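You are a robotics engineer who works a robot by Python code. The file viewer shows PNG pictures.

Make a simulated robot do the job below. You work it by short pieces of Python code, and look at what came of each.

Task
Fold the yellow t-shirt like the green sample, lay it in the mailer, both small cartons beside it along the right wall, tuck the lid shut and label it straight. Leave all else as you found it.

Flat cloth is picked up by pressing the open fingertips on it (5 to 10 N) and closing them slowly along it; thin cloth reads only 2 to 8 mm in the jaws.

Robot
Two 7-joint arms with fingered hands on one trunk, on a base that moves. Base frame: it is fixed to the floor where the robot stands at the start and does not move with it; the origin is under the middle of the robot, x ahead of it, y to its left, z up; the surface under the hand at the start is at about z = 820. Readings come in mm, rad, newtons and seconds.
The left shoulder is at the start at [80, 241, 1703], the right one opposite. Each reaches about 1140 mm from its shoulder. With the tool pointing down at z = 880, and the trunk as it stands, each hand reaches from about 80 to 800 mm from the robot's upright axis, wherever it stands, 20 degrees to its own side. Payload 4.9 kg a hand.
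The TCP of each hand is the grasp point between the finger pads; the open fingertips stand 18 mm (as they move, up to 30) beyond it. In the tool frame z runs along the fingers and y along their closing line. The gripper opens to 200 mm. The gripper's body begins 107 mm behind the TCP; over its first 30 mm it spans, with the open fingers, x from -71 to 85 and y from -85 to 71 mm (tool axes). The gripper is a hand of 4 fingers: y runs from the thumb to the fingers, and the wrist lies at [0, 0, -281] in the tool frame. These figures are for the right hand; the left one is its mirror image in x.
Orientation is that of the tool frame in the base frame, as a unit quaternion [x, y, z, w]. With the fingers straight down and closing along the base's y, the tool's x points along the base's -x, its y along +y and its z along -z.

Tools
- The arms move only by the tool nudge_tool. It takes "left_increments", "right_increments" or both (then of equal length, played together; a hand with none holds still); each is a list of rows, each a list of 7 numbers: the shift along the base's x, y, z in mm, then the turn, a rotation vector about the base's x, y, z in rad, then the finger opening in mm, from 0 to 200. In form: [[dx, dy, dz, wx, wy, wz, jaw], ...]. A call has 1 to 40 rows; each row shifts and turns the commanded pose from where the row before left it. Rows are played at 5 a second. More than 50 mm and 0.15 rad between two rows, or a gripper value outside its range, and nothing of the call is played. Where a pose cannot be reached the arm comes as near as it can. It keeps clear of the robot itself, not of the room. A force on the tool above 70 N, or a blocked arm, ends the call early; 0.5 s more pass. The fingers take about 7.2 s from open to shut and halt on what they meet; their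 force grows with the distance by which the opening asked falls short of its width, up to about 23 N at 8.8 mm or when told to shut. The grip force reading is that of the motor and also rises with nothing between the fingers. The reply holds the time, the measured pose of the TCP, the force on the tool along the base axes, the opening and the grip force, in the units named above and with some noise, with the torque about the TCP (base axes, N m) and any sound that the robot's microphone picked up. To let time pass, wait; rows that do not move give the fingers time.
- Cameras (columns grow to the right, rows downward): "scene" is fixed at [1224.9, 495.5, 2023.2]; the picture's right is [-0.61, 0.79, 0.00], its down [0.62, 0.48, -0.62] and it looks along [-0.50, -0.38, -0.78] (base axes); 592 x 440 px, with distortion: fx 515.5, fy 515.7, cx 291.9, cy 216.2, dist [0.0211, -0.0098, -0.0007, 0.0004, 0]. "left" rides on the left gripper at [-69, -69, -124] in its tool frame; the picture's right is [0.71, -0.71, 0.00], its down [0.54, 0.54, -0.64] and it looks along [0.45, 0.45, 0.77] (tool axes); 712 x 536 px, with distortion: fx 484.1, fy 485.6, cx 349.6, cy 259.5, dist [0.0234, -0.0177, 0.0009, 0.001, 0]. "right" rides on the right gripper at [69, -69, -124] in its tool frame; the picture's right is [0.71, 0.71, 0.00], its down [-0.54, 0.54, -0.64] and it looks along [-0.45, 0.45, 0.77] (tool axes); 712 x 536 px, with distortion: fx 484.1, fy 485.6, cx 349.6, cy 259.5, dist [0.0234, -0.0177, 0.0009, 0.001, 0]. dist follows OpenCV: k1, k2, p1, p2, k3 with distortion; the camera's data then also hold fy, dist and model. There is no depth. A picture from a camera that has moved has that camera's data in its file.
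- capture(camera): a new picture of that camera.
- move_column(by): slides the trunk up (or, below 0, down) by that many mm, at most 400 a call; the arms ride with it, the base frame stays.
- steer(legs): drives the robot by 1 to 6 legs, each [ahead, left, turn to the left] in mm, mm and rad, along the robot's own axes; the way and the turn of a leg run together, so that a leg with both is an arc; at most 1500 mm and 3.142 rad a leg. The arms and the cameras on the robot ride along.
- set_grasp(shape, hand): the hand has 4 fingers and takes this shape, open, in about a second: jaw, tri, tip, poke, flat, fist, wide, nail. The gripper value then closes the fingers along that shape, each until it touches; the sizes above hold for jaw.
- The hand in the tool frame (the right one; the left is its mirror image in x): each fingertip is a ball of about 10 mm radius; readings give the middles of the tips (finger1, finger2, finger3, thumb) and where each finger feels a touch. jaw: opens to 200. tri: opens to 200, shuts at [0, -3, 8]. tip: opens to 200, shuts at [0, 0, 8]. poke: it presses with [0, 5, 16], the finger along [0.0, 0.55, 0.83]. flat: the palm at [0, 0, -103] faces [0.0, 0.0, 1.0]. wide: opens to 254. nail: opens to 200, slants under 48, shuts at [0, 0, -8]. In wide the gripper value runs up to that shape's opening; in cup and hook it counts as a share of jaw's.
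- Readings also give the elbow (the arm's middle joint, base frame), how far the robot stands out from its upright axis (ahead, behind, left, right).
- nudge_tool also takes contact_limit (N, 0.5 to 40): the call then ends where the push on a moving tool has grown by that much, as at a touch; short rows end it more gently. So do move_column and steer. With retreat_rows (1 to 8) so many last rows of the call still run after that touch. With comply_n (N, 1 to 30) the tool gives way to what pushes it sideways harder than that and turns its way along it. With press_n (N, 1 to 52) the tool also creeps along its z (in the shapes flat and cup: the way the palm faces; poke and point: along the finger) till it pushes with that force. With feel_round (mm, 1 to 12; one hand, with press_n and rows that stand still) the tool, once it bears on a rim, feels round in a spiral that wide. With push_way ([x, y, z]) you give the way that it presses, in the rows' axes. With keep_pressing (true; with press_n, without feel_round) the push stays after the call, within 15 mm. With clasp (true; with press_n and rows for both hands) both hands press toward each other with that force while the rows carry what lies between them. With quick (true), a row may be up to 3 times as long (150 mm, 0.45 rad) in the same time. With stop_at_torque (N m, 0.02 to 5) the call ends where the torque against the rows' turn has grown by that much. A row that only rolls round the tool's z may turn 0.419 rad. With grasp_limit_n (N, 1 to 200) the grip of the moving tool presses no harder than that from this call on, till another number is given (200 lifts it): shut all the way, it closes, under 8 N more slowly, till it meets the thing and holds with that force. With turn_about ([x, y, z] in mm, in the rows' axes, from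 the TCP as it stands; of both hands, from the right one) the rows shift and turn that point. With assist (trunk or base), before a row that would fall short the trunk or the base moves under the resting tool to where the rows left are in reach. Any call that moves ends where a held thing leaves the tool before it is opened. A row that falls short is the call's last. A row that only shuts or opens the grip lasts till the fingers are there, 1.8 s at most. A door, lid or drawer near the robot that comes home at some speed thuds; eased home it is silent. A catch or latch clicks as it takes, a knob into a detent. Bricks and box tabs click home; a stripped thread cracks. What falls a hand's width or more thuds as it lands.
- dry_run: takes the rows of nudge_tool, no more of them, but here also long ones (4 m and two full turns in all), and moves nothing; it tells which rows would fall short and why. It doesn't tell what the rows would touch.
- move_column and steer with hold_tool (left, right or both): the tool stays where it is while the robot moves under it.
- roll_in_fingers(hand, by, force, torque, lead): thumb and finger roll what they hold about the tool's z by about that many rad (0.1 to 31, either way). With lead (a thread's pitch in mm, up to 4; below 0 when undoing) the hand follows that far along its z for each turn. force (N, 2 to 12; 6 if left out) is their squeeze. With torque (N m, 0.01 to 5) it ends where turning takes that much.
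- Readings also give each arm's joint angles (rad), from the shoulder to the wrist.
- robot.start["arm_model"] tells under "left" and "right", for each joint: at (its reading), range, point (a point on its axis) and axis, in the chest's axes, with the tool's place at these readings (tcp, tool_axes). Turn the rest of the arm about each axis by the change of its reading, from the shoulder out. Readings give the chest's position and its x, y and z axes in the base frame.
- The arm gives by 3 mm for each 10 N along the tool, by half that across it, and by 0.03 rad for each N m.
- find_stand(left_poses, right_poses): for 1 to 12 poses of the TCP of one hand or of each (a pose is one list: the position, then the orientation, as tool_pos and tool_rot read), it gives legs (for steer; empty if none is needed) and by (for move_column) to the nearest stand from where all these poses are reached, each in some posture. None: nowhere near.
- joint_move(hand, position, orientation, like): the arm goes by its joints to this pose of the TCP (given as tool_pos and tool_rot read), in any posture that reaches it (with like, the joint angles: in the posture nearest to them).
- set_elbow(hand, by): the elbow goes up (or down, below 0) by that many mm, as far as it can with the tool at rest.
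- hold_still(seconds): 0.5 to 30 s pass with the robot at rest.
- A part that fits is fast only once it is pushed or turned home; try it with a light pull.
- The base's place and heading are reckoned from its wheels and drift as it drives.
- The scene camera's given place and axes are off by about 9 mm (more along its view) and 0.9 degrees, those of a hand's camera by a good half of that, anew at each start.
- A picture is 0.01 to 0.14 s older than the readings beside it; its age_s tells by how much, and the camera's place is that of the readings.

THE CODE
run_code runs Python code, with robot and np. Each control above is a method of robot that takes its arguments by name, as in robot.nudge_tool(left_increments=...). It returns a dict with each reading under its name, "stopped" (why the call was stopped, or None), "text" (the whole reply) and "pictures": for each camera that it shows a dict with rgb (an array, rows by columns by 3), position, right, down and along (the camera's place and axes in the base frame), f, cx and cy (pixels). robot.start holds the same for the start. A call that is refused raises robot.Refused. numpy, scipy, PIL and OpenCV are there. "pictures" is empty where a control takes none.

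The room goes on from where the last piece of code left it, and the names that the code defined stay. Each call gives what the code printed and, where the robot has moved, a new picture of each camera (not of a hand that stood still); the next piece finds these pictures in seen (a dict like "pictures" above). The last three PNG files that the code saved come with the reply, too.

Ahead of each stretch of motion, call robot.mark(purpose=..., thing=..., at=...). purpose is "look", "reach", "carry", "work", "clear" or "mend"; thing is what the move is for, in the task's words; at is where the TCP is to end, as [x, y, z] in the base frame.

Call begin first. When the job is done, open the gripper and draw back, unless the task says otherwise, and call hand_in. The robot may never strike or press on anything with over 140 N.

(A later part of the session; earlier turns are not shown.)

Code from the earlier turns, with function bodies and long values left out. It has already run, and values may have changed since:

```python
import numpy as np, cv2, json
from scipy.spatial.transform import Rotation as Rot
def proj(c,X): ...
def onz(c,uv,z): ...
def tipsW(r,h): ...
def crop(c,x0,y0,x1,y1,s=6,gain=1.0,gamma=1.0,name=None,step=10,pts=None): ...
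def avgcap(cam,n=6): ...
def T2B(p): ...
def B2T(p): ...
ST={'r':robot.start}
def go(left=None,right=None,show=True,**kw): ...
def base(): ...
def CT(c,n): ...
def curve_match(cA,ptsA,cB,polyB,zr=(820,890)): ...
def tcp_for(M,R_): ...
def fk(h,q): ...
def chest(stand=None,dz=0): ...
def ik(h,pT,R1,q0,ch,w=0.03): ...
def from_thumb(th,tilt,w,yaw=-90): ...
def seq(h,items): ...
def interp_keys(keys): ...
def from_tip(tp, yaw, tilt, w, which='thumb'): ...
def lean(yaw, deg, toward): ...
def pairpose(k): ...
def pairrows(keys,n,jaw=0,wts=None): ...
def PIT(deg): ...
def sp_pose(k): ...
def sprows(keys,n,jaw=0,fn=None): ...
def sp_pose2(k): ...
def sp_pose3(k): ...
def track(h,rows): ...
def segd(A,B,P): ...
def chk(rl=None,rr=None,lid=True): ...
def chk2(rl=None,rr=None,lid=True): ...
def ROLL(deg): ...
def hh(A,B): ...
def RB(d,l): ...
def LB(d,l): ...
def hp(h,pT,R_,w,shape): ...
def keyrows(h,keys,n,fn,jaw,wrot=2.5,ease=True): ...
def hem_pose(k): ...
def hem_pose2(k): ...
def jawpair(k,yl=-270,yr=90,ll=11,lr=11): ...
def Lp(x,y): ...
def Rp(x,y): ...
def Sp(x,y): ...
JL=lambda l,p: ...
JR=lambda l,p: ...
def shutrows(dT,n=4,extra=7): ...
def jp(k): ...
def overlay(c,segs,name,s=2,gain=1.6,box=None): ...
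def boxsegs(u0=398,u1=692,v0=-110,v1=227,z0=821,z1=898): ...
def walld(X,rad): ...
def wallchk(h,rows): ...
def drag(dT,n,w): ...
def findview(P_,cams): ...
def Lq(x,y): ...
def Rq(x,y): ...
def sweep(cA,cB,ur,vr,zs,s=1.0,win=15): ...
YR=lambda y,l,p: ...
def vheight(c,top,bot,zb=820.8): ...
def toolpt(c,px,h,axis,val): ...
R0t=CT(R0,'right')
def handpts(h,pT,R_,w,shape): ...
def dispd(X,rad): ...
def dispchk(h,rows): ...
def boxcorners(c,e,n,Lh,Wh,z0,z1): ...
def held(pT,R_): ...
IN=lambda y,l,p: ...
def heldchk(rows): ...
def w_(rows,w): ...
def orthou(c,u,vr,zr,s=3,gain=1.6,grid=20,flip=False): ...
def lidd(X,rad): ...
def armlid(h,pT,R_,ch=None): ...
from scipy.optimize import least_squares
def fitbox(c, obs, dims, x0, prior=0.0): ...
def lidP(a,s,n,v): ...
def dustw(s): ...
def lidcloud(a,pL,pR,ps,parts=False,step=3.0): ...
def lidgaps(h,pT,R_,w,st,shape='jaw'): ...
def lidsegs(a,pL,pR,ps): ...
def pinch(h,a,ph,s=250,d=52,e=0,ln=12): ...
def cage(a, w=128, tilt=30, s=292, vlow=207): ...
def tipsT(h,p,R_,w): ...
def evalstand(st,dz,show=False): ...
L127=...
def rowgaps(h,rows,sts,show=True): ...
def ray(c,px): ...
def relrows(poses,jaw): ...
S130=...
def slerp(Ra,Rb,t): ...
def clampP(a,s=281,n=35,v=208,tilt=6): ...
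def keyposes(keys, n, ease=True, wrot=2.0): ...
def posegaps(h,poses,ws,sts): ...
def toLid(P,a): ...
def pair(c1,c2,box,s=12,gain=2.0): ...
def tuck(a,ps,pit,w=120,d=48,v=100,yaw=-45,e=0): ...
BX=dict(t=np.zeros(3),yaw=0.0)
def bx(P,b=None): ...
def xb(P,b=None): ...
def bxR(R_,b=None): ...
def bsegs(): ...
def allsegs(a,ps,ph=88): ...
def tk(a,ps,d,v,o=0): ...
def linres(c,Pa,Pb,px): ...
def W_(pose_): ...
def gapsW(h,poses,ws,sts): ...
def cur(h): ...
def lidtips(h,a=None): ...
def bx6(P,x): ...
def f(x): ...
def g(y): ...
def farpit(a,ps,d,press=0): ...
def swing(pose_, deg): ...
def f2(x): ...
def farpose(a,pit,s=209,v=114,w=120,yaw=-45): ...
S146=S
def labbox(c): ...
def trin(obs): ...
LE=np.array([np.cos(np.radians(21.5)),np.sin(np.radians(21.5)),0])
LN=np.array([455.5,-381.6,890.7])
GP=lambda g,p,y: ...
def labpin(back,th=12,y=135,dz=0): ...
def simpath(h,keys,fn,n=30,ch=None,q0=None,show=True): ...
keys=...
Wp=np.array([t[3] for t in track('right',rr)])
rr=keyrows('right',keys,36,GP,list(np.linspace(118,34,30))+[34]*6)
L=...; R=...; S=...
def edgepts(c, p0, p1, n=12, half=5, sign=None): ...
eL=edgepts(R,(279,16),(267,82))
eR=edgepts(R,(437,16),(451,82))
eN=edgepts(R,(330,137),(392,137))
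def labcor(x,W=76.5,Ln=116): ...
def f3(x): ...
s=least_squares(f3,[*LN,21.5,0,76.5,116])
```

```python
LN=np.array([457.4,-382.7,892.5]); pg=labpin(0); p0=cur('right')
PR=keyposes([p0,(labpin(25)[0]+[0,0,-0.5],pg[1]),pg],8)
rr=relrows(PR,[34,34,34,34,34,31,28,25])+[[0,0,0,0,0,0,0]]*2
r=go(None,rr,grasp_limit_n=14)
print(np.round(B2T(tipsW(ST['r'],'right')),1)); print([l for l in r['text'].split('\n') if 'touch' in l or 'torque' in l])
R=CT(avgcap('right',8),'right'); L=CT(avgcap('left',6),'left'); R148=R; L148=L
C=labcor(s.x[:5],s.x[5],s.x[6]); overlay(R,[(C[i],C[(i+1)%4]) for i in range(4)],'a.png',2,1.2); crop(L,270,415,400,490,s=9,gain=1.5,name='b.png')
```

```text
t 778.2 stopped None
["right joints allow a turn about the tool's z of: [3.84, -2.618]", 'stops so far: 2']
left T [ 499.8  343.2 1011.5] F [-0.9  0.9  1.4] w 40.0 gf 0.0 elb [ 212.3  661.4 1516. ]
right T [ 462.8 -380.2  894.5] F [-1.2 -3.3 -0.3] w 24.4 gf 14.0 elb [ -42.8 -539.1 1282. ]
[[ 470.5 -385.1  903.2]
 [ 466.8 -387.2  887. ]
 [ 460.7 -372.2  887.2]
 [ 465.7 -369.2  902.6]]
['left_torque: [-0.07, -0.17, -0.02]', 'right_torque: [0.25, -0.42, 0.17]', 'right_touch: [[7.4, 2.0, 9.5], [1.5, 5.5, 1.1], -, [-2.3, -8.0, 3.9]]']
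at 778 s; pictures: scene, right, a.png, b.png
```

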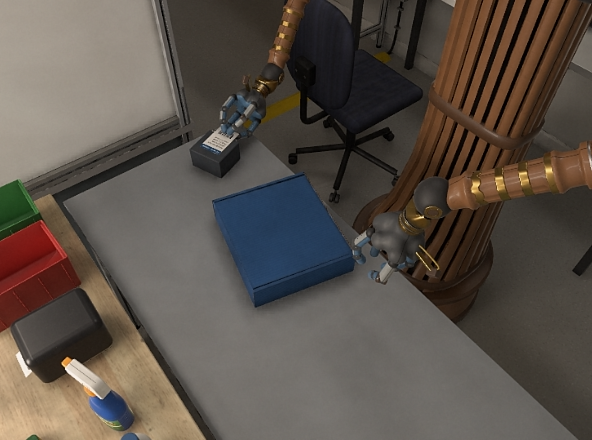

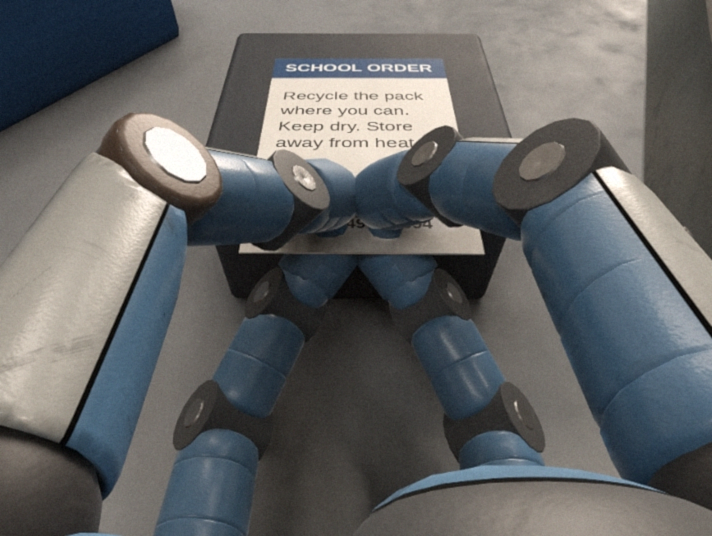

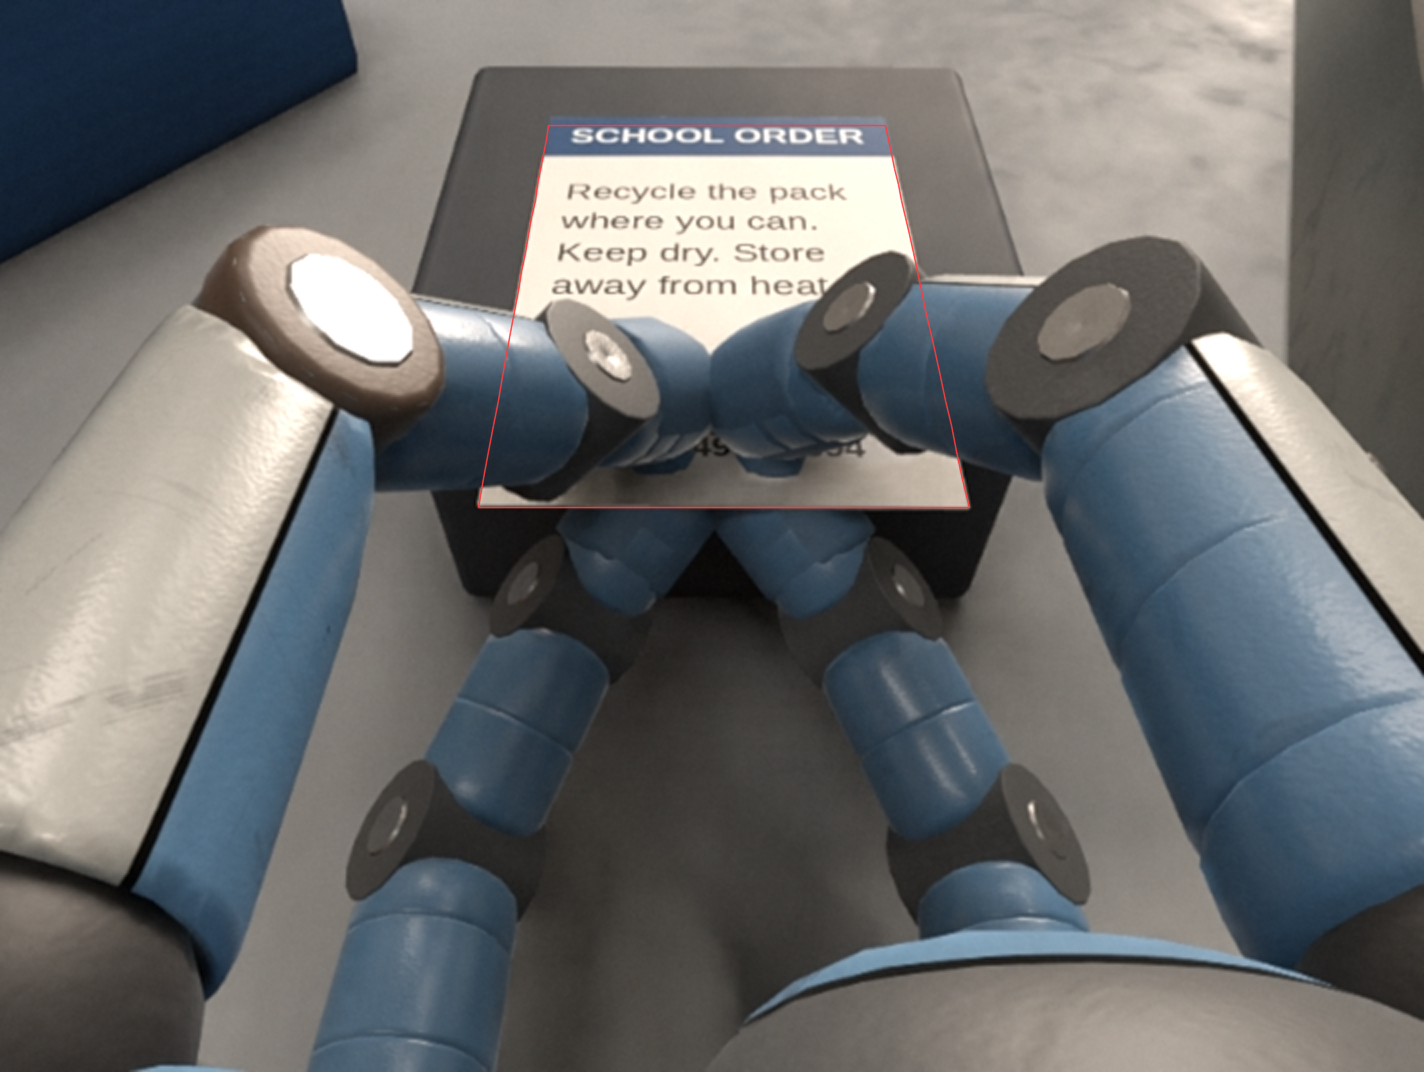

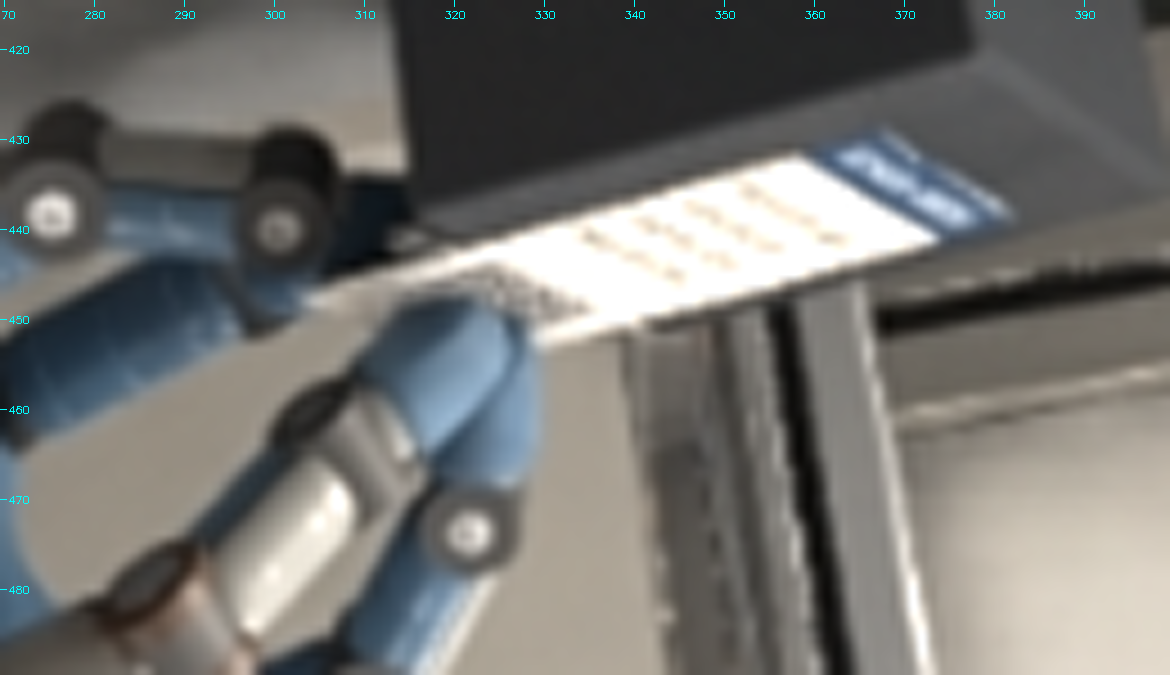

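```python
robot.mark(purpose='carry',thing='label',at=[float(x) for x in T2B(bx(np.array([487,57,925.])))])
d=T2B(-LE*2.6+[0,0,3.0])
r=go(None,[[*map(float,d),0,0,0,0] for i in range(10)],contact_limit=14)
print(np.round(B2T(tipsW(ST['r'],'right')),1)); print([l for l in r['text'].split('\n') if 'touch' in l or 'torque' in l])
R=CT(avgcap('right',8),'right'); L=CT(avgcap('left',6),'left'); S=CT(avgcap('scene',8),'scene'); R149=R; L149=L; S149=S
overlay(R,[(C[i],C[(i+1)%4]) for i in range(4)],'a.png',2,1.2); crop(L,250,400,410,510,s=8,gain=1.5,name='b.png'); crop(S,180,90,280,185,s=10,gain=1.3,name='c.png')
```

```text
t 780.6 stopped None
["right joints allow a turn about the tool's z of: [3.84, -1.745]", 'stops so far: 2']
left T [ 499.7  343.1 1011.6] F [-3.  -0.7 -0.1] w 40.0 gf 0.1 elb [ 212.3  661.4 1516. ]
right T [ 438.4 -389.   924. ] F [ 0.3 -2.6 -4.9] w 19.5 gf 10.3 elb [ -71.4 -556.5 1307. ]
[[ 446.2 -393.5  931.8]
 [ 443.  -395.8  916.5]
 [ 437.1 -380.8  915.7]
 [ 441.7 -377.8  932.9]]
['left_torque: [0.1, -0.62, 0.15]', 'right_torque: [0.32, -0.52, 0.3]', 'right_touch: [[6.6, 0.6, 4.1], [-0.4, 5.9, 4.0], -, -]']
at 781 s; pictures: scene, right, a.png, b.png, c.png
```

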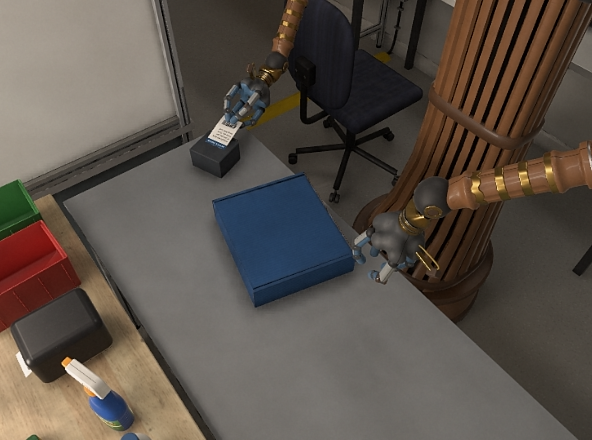

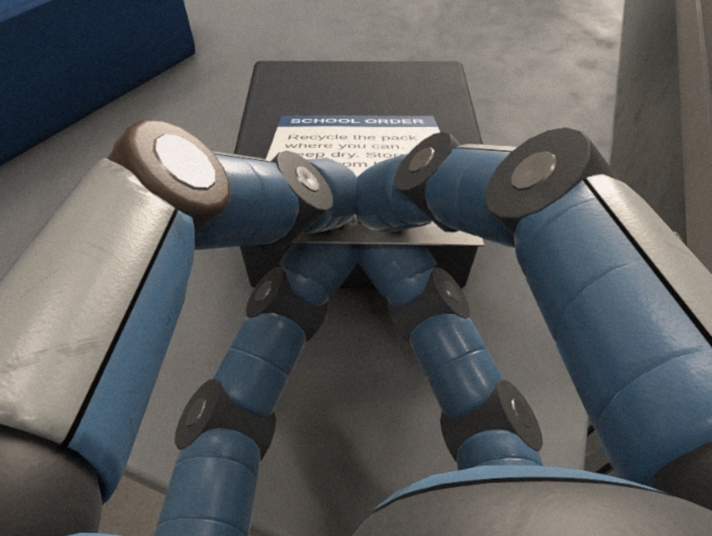

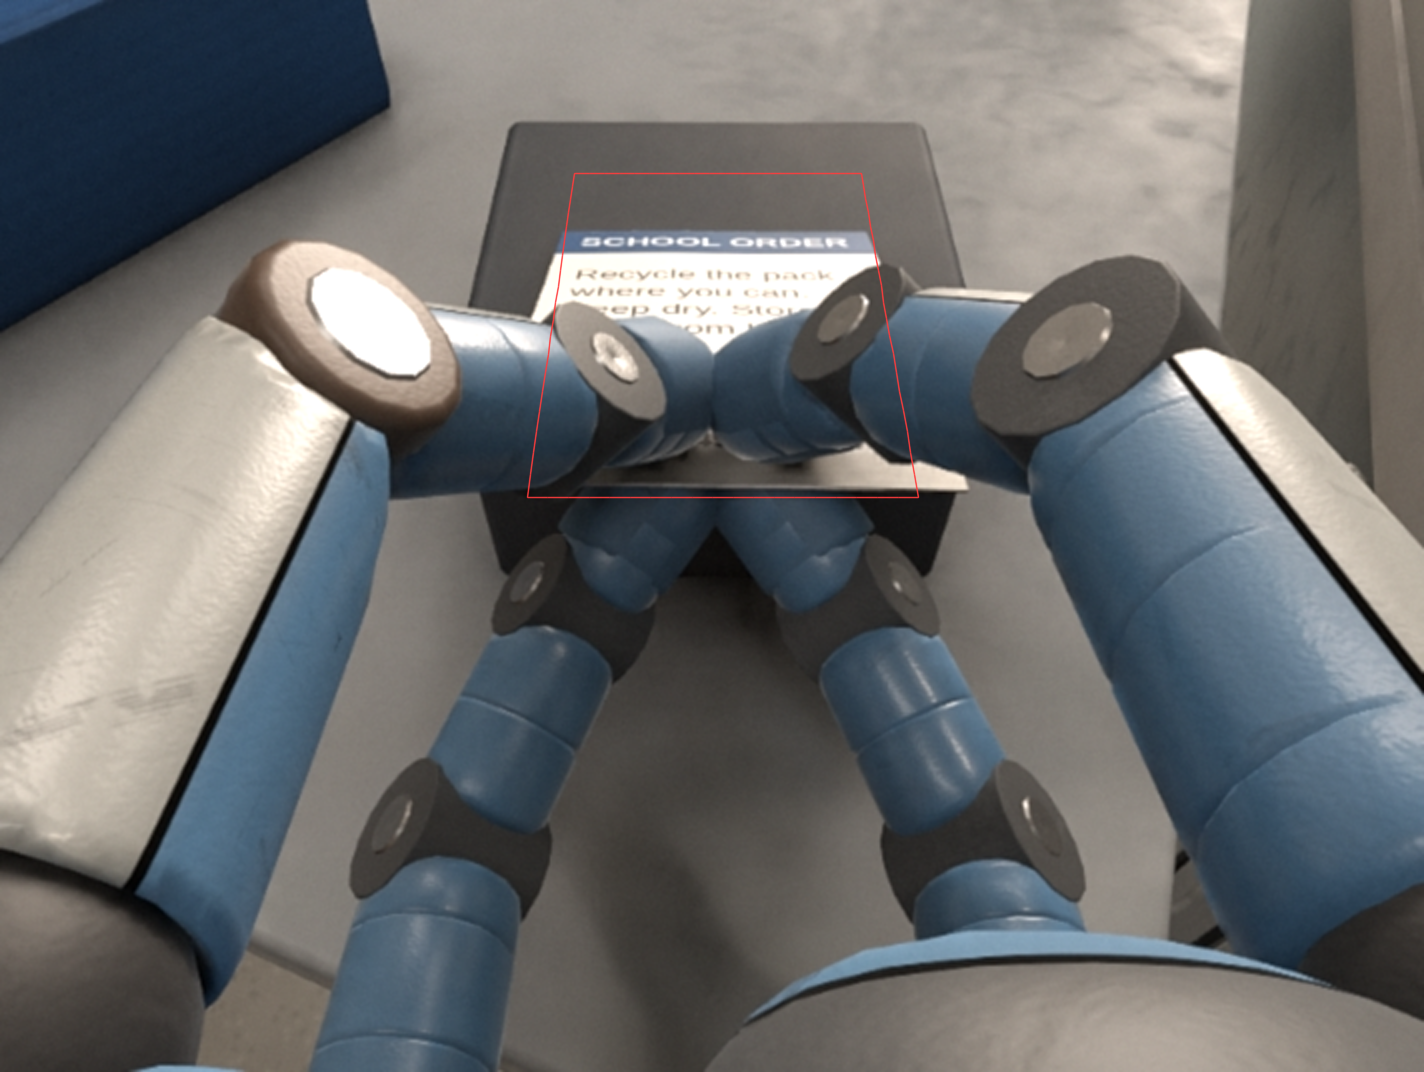

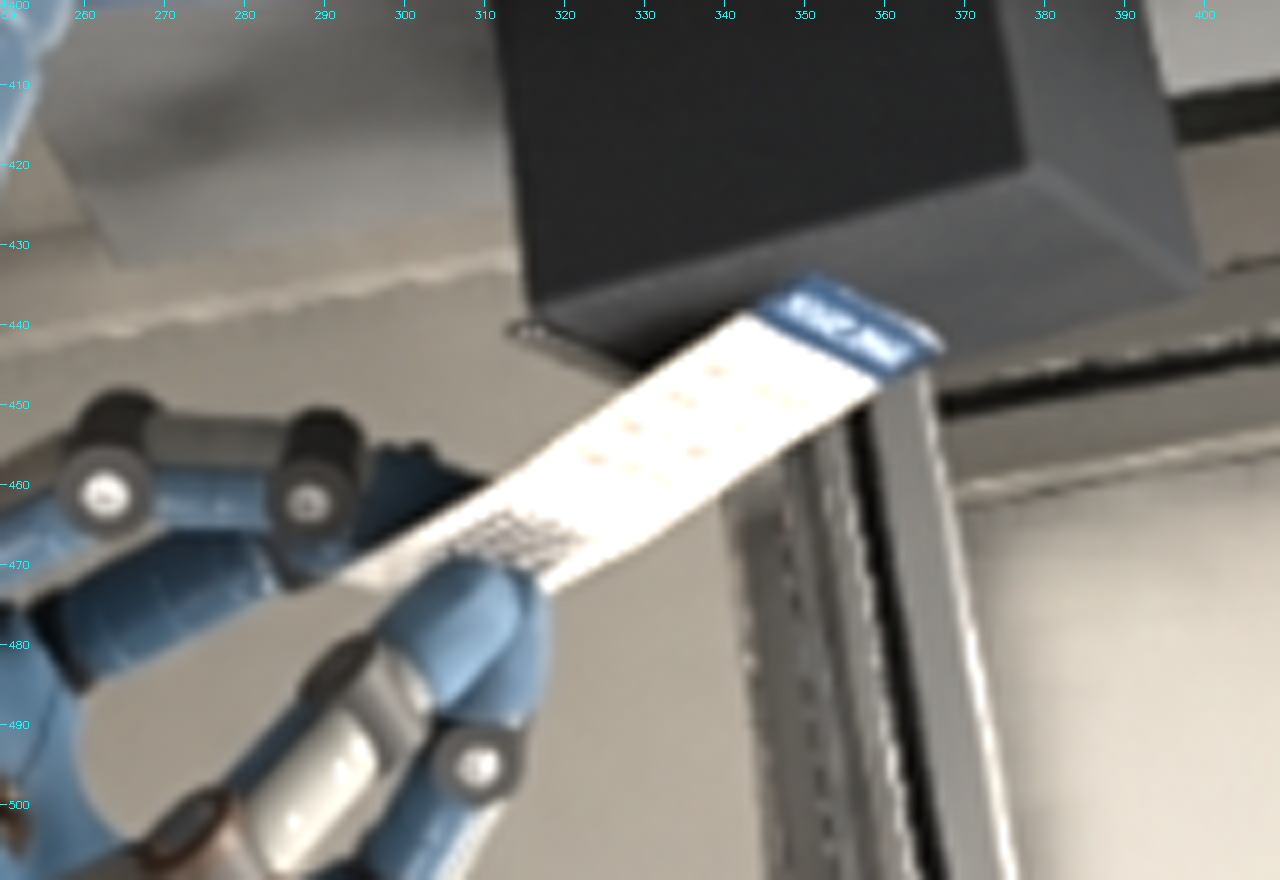

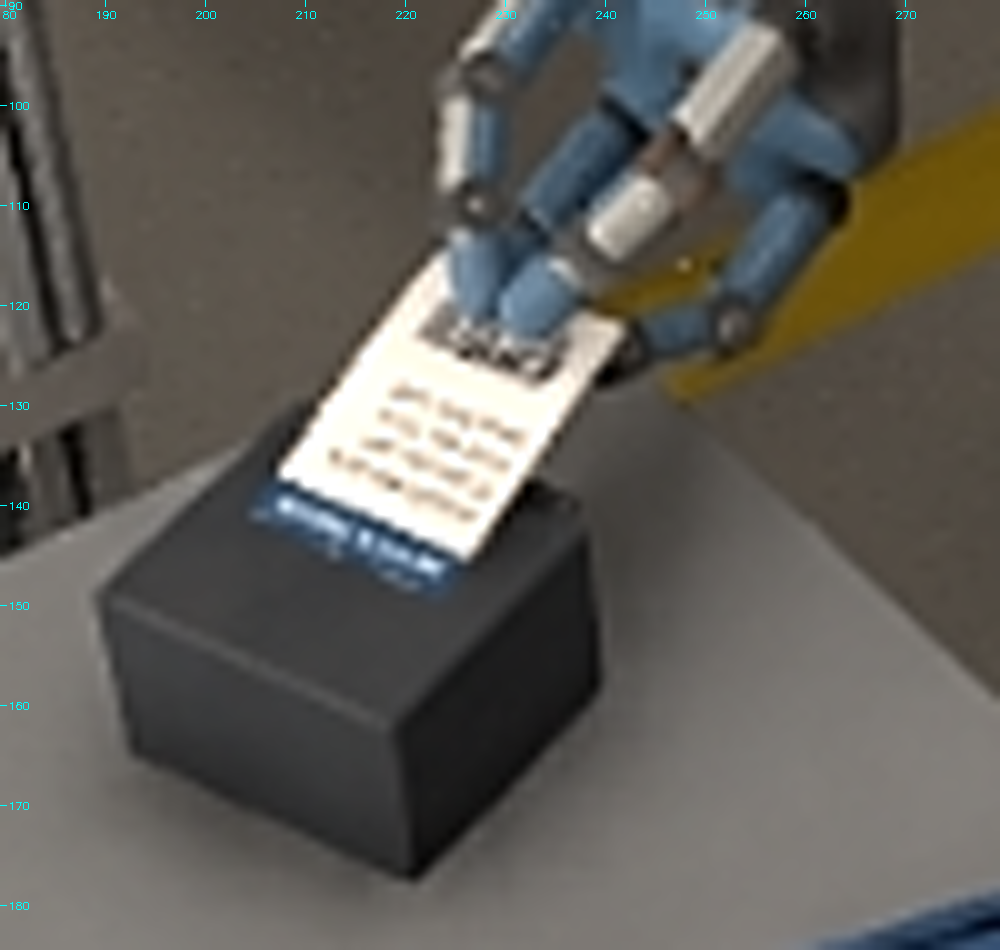

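```python
pc=cur('right')[0]; g0=BX['yaw']
ph=bx(np.array([484,57,1005.]))
keys=[(*pc,21.5,78,135),(435,-385,975,21.5,78,135),(455,-290,1015,16,77,135),(490,-100,1020,0,74,135),(*ph,g0,72,135)]
rr=keyrows('right',keys,24,GP,0)
LP=lambda g,l,p: Rot.from_euler('z',g,degrees=True)*JL(l,p)
pl=cur('left')[0]; plh=bx(np.array([610,200,985.]))
rl=keyrows('left',[(*pl,0,15,10),((pl+plh)[0]/2,(pl+plh)[1]/2,1000,g0/2,15,7),(*plh,g0,15,5)],24,LP,46)
ok=chk2(rl,rr,lid=False)
for h,rows in (('left',rl),('right',rr)):
    t=track(h,rows)[-1]; print(h,np.round(t[2]),np.round(t[5],2))
if ok:
    r=go(rl,rr)
    print(np.round(xb(B2T(tipsW(ST['r'],'right'))),1)); print([l for l in r['text'].split('\n') if 'touch' in l or 'joint angles' in l])
    R=CT(avgcap('right',8),'right'); L=CT(avgcap('left',6),'left'); S=CT(avgcap('scene',8),'scene'); R150=R; L150=L; S150=S
    sg=[(bx(p),bx(q)) for p,q in bsegs()]
    overlay(R,sg,'a.png',2,1.4); overlay(L,sg,'b.png',2,1.6); crop(S,200,130,400,320,s=5,gain=1.4,name='c.png',step=20)
```

```text
left n 24 elbow v 450 657 end [ 344.  450. 1427.] lid 39 err 0.0 step 11 0.012
right n 24 elbow v -571 -183 end [ -28. -183. 1086.] lid 352 err 0.1 step 28 0.036
hand-hand 94 at 23 hand-lid {'left': -32, 'right': 160} lowest {'left': 959, 'right': 903}
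left [ 344.  450. 1427.] [ 0.4   1.37 -1.95  1.05 -1.32  0.96  1.09]
right [ -28. -183. 1086.] [ 1.28  0.11 -2.11  1.74 -1.08 -1.15 -2.64]
t 786.4 stopped None
["left joints allow a turn about the tool's z of: [4.014, -1.92]", "right joints allow a turn about the tool's z of: [5.585, -1.745]", 'stops so far: 2']
left T [667.5 170.2 984.3] F [-2.7  1.5 -0.6] w 45.5 gf 0.1 elb [ 342.8  454.7 1432. ]
right T [ 510.2   60.3 1004.7] F [-0.1 -2.9 -2.6] w 19.8 gf 9.4 elb [ -21.3 -196.9 1089. ]
[[ 489.3   49.9 1011.8]
 [ 485.3   49.3  995.7]
 [ 484.9   64.2  996.1]
 [ 490.8   67.1 1011.9]]
['left_joint angles: [0.415, 1.374, -1.962, 1.077, -1.323, 0.949, 1.1]', 'right_touch: [[5.3, -0.6, 4.6], [0.6, 6.1, 4.2], -, -]', 'right_joint angles: [1.227, 0.143, -2.093, 1.752, -1.059, -1.178, -2.616]']
at 786 s; pictures: scene, right, left, a.png, b.png, c.png
```

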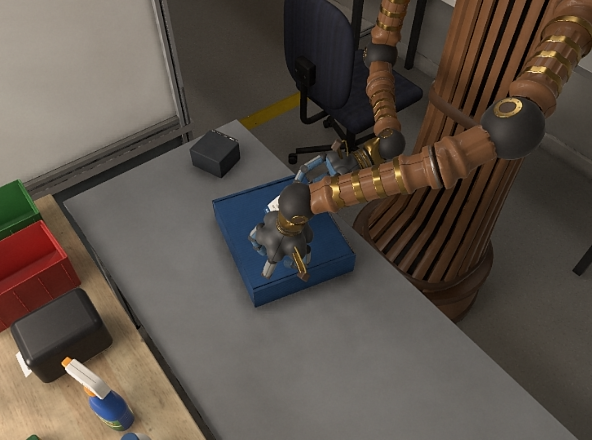

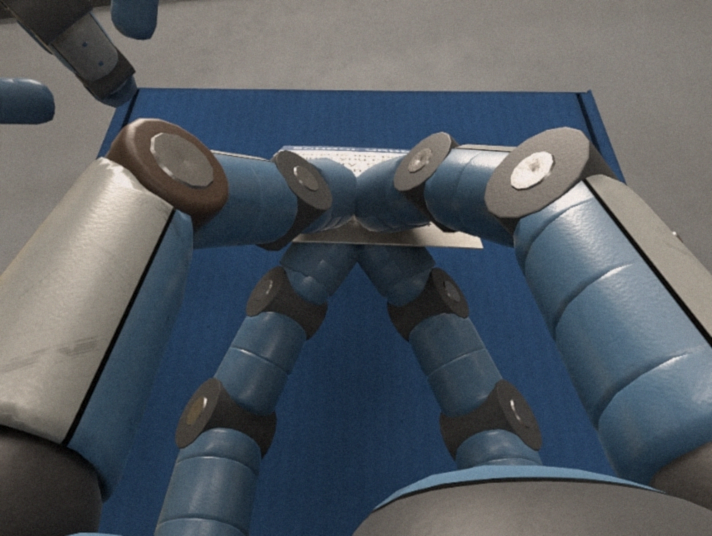

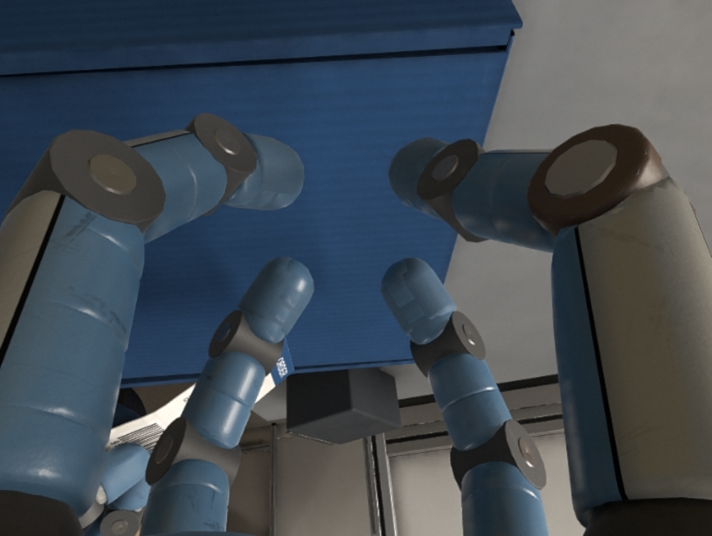

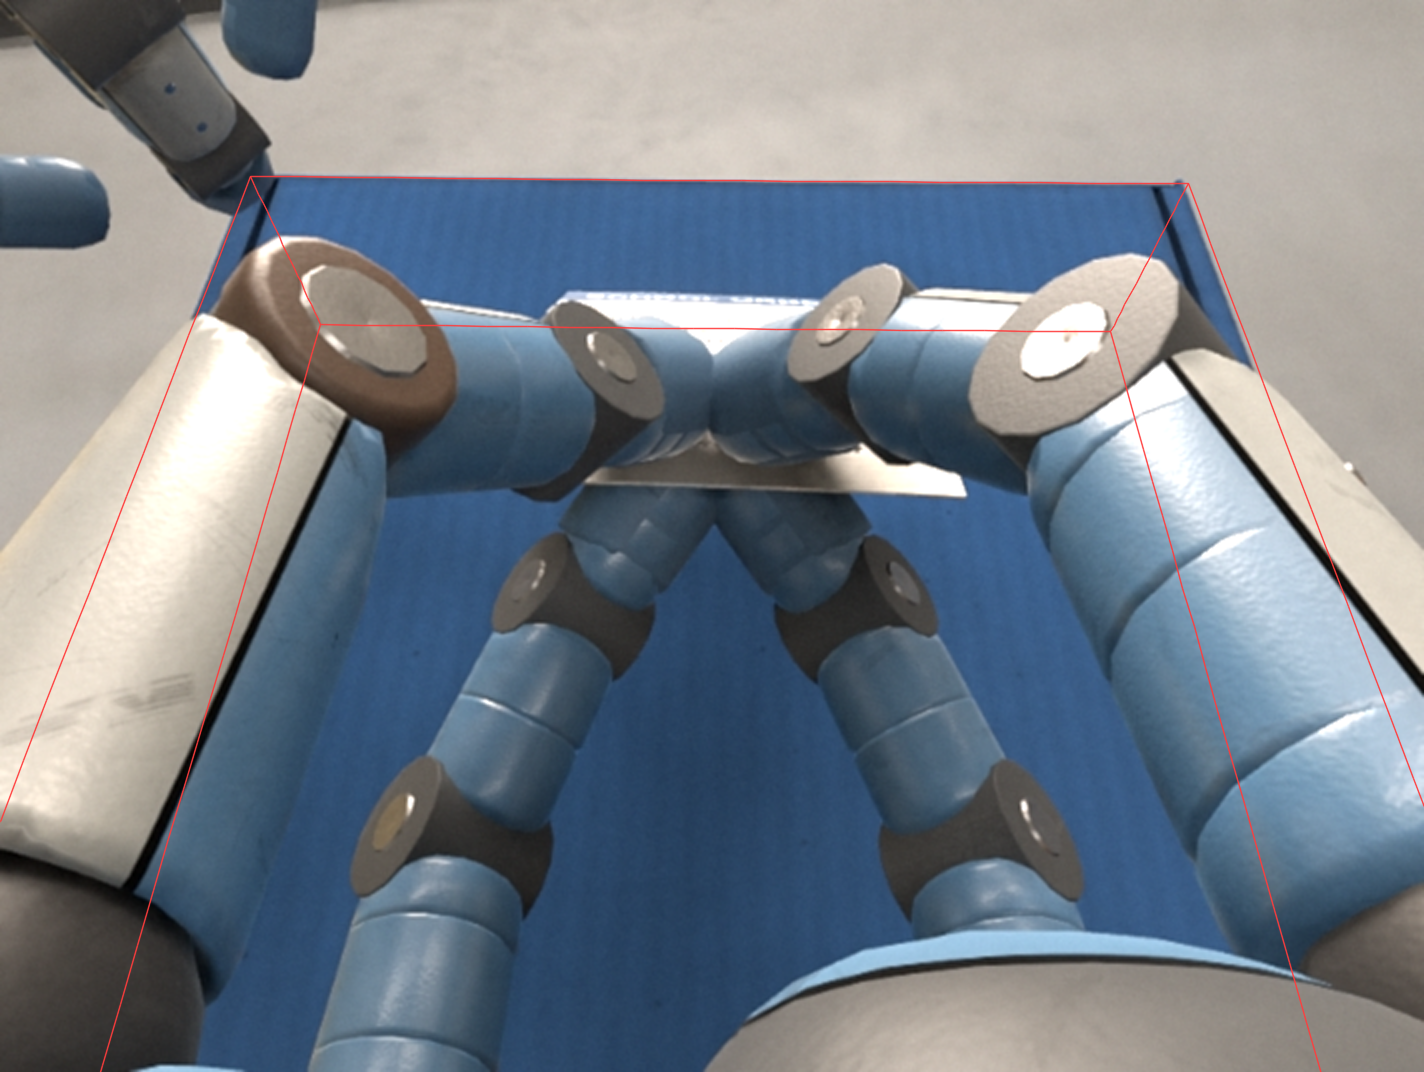

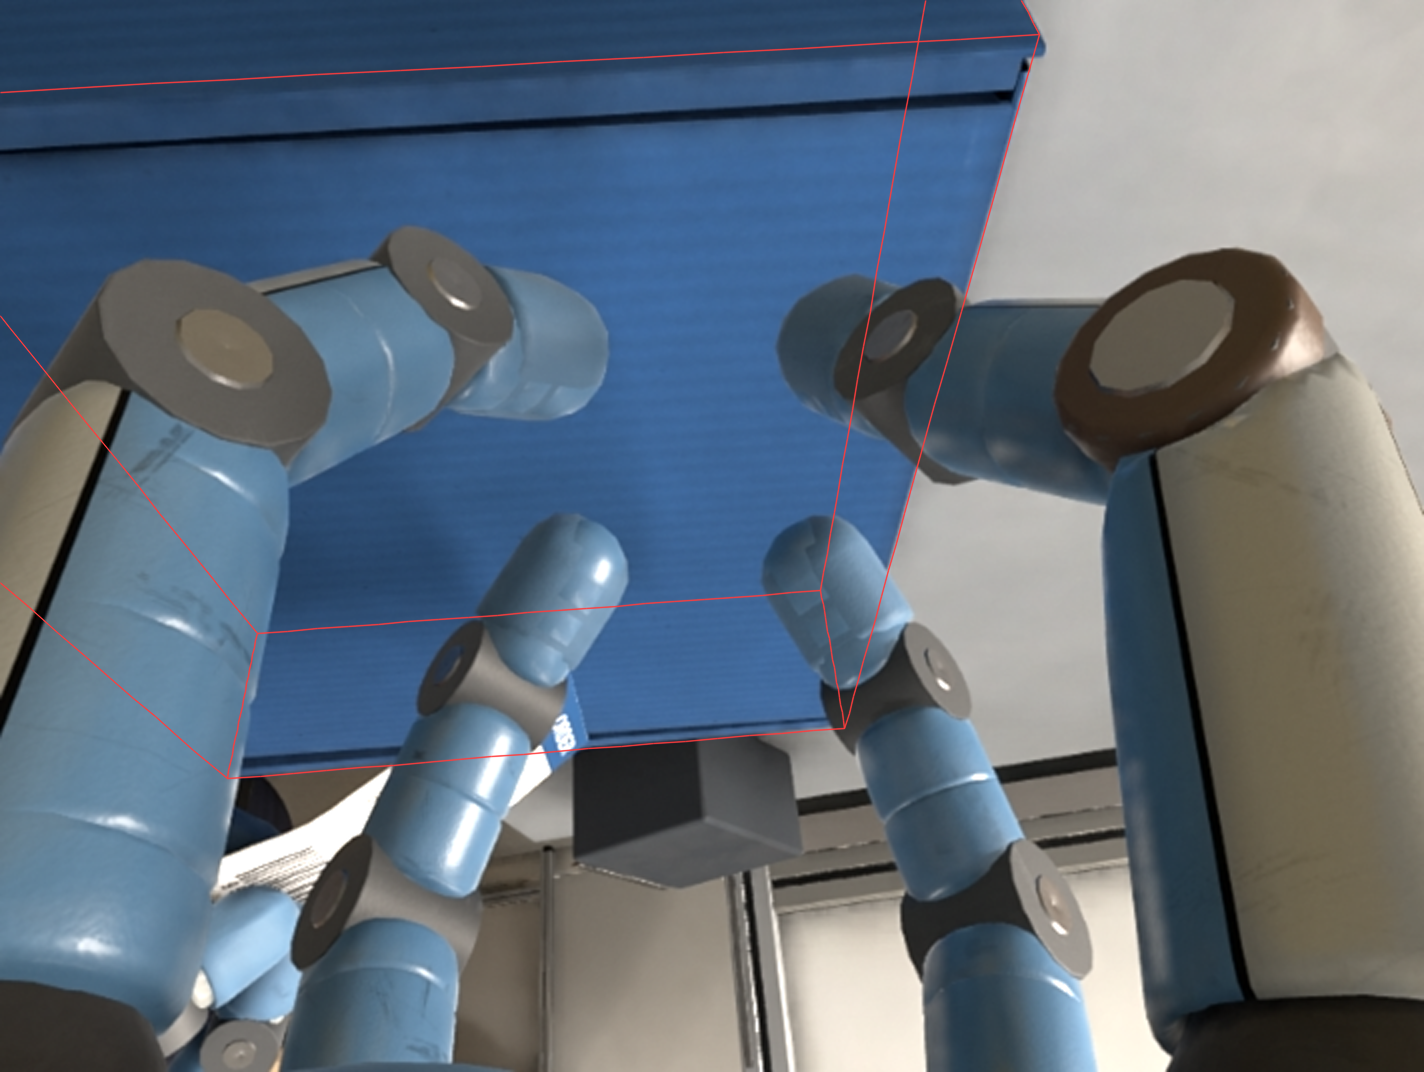

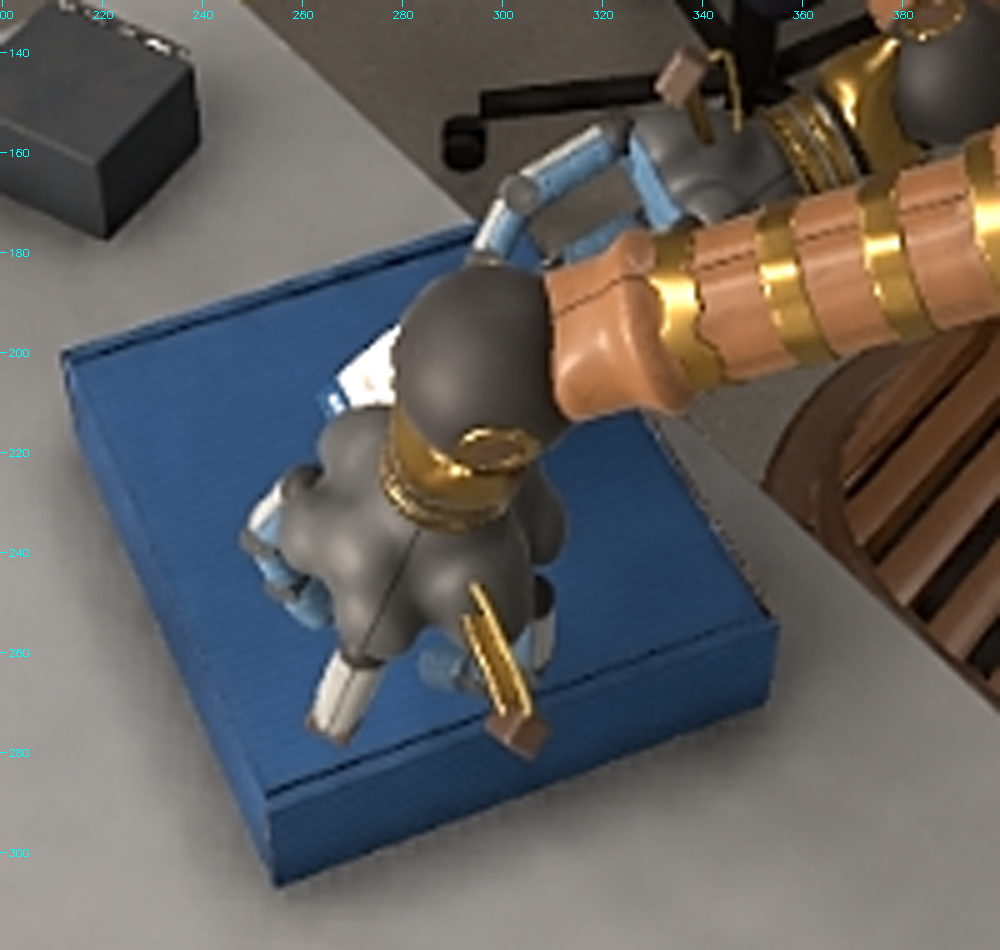

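```python
R=CT(avgcap('right',4),'right'); L=CT(avgcap('left',4),'left'); S=CT(avgcap('scene',4),'scene')
R151,L151,S151=R,L,S
sg=[(bx(a),bx(b)) for a,b in bsegs()]
overlay(R,sg,'r.png',s=2,gain=1.0); overlay(L,sg,'l.png',s=2,gain=1.0); overlay(S,sg,'s.png',s=3,gain=1.2,box=(130,100,500,400))
print(cur('right')[0],cur('left')[0]); print(tipsW(ST['r'],'right')); print(R['position'],L['position'])
```

```text
[ 510.2   60.3 1004.7] [667.5 170.2 984.3]
[[ 511.46338708  -72.94438149 1011.83170269]
 [ 507.67268312  -71.59711746  995.65686287]
 [ 514.16658303  -58.15826264  996.11122493]
 [ 520.82541249  -58.27732903 1011.9319649 ]]
[ 424.01573597   83.73104173 1133.26080342] [ 693.61365575  296.12733819 1078.31336188]
at 786 s; pictures: r.png, l.png, s.png
```

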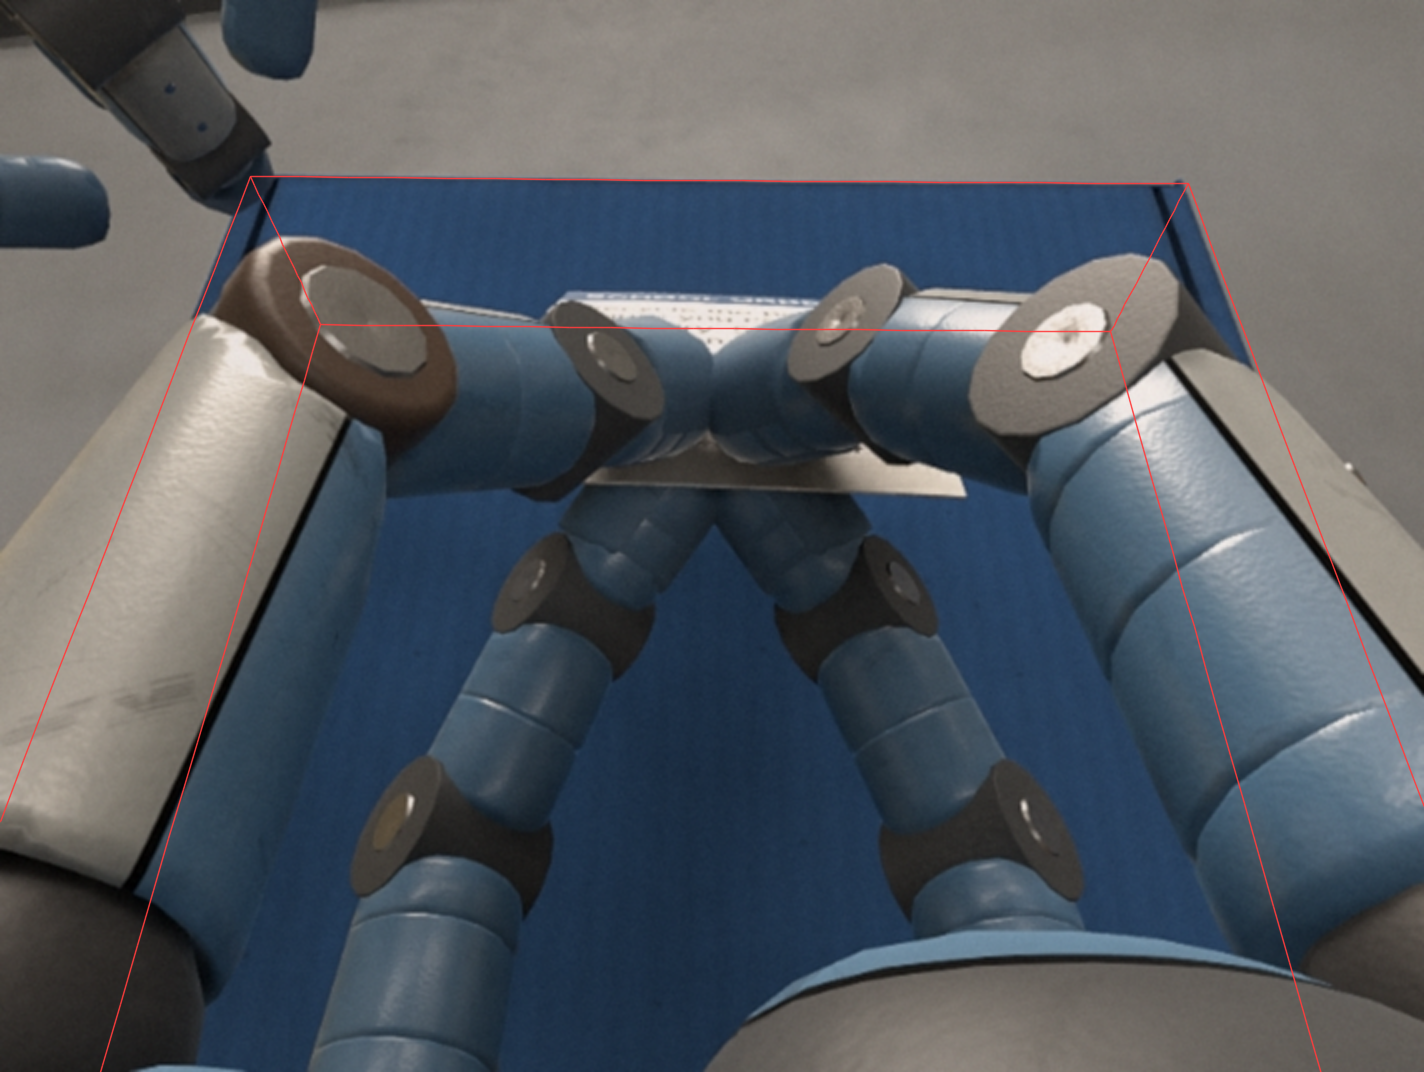

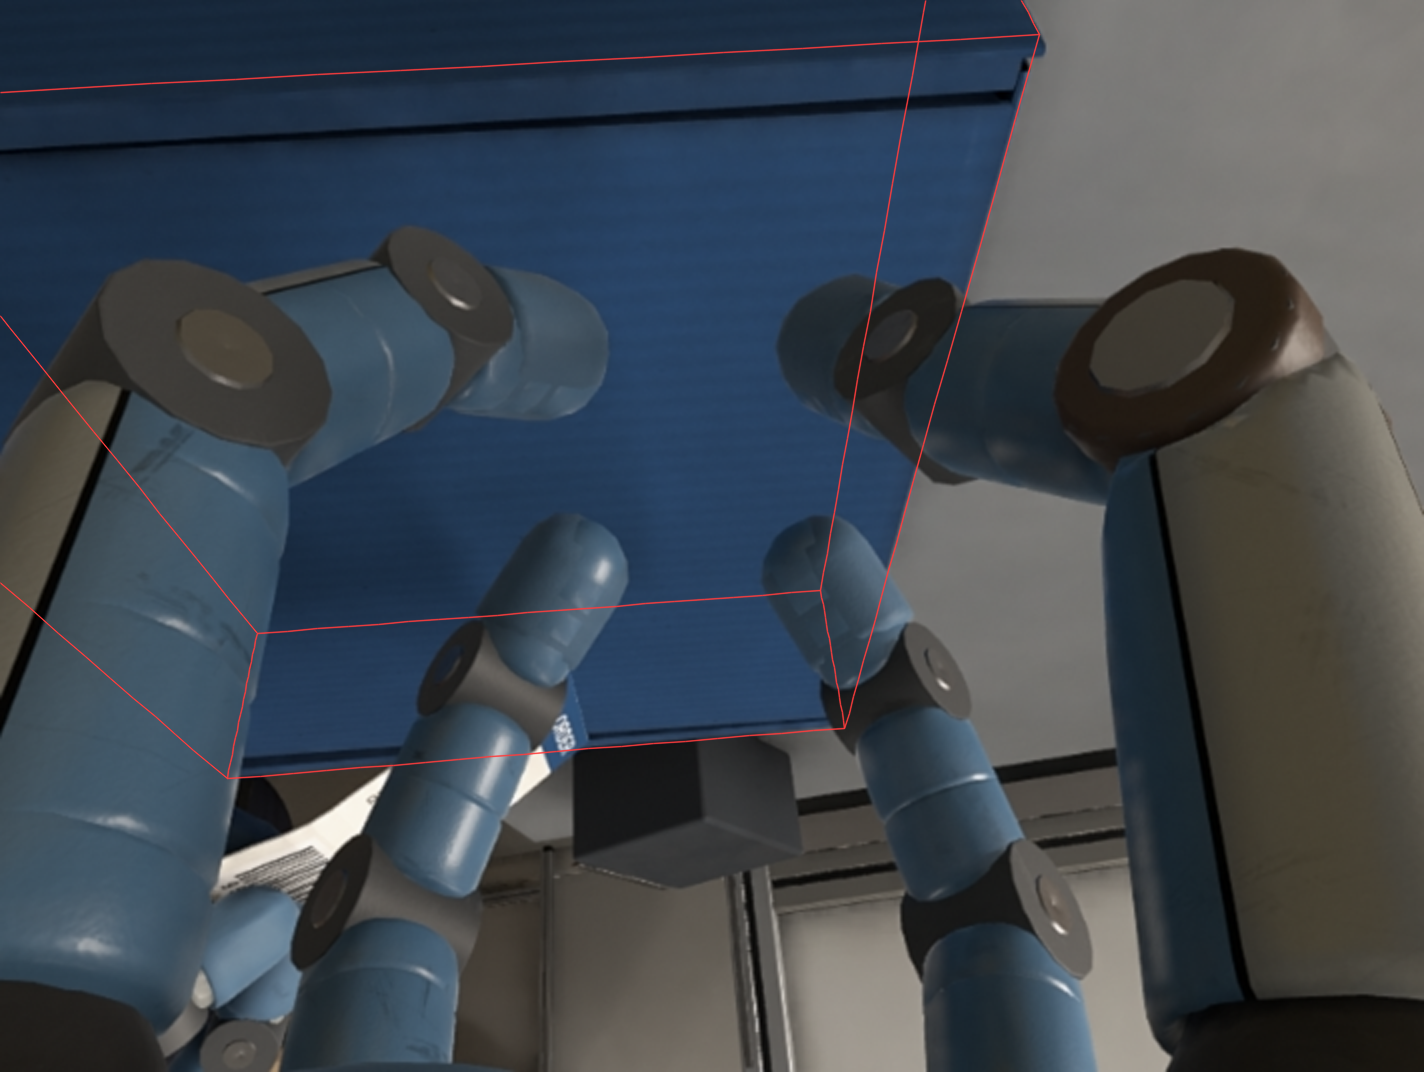

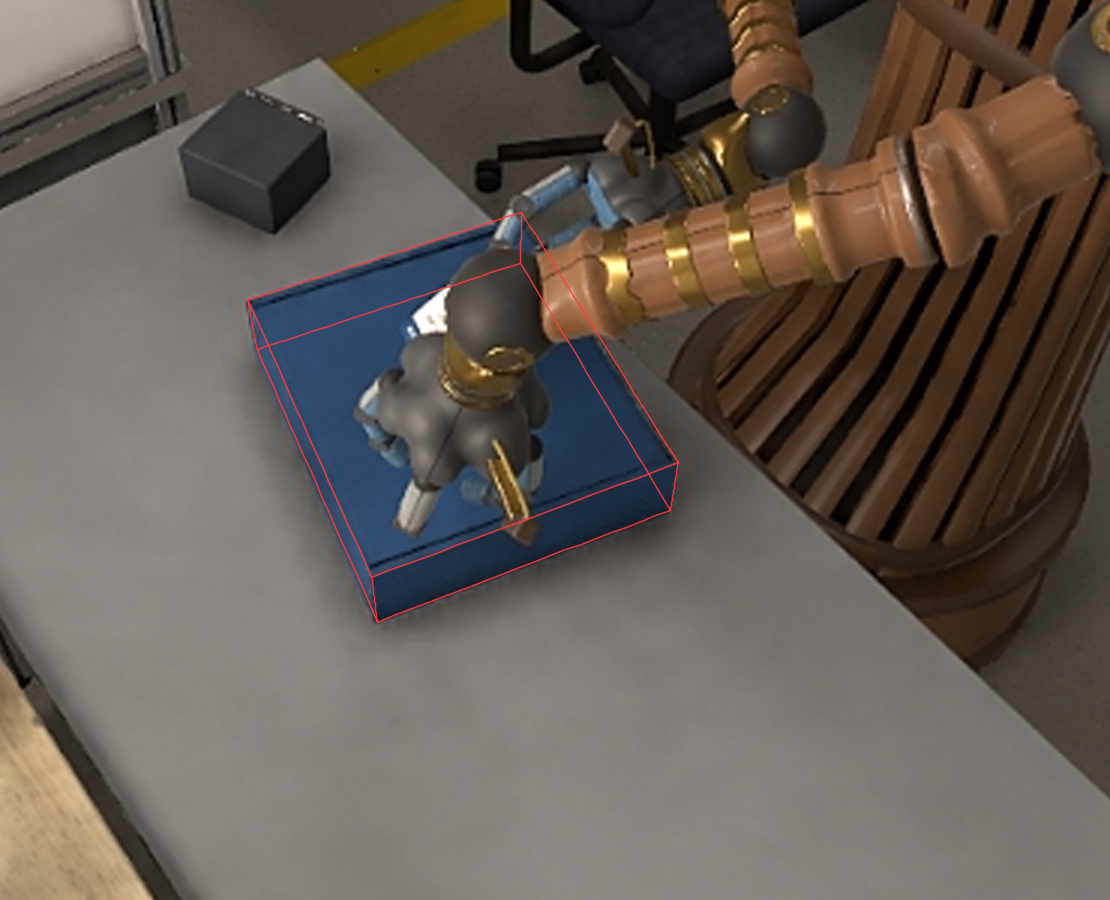

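```python
crop(R,260,130,500,260,s=6,name='r.png',step=10)
crop(L,70,320,320,536,s=5,name='l.png',step=10)
crop(S,240,175,310,235,s=14,name='s.png',step=5)
```

```text
at 786 s; pictures: r.png, l.png, s.png
```

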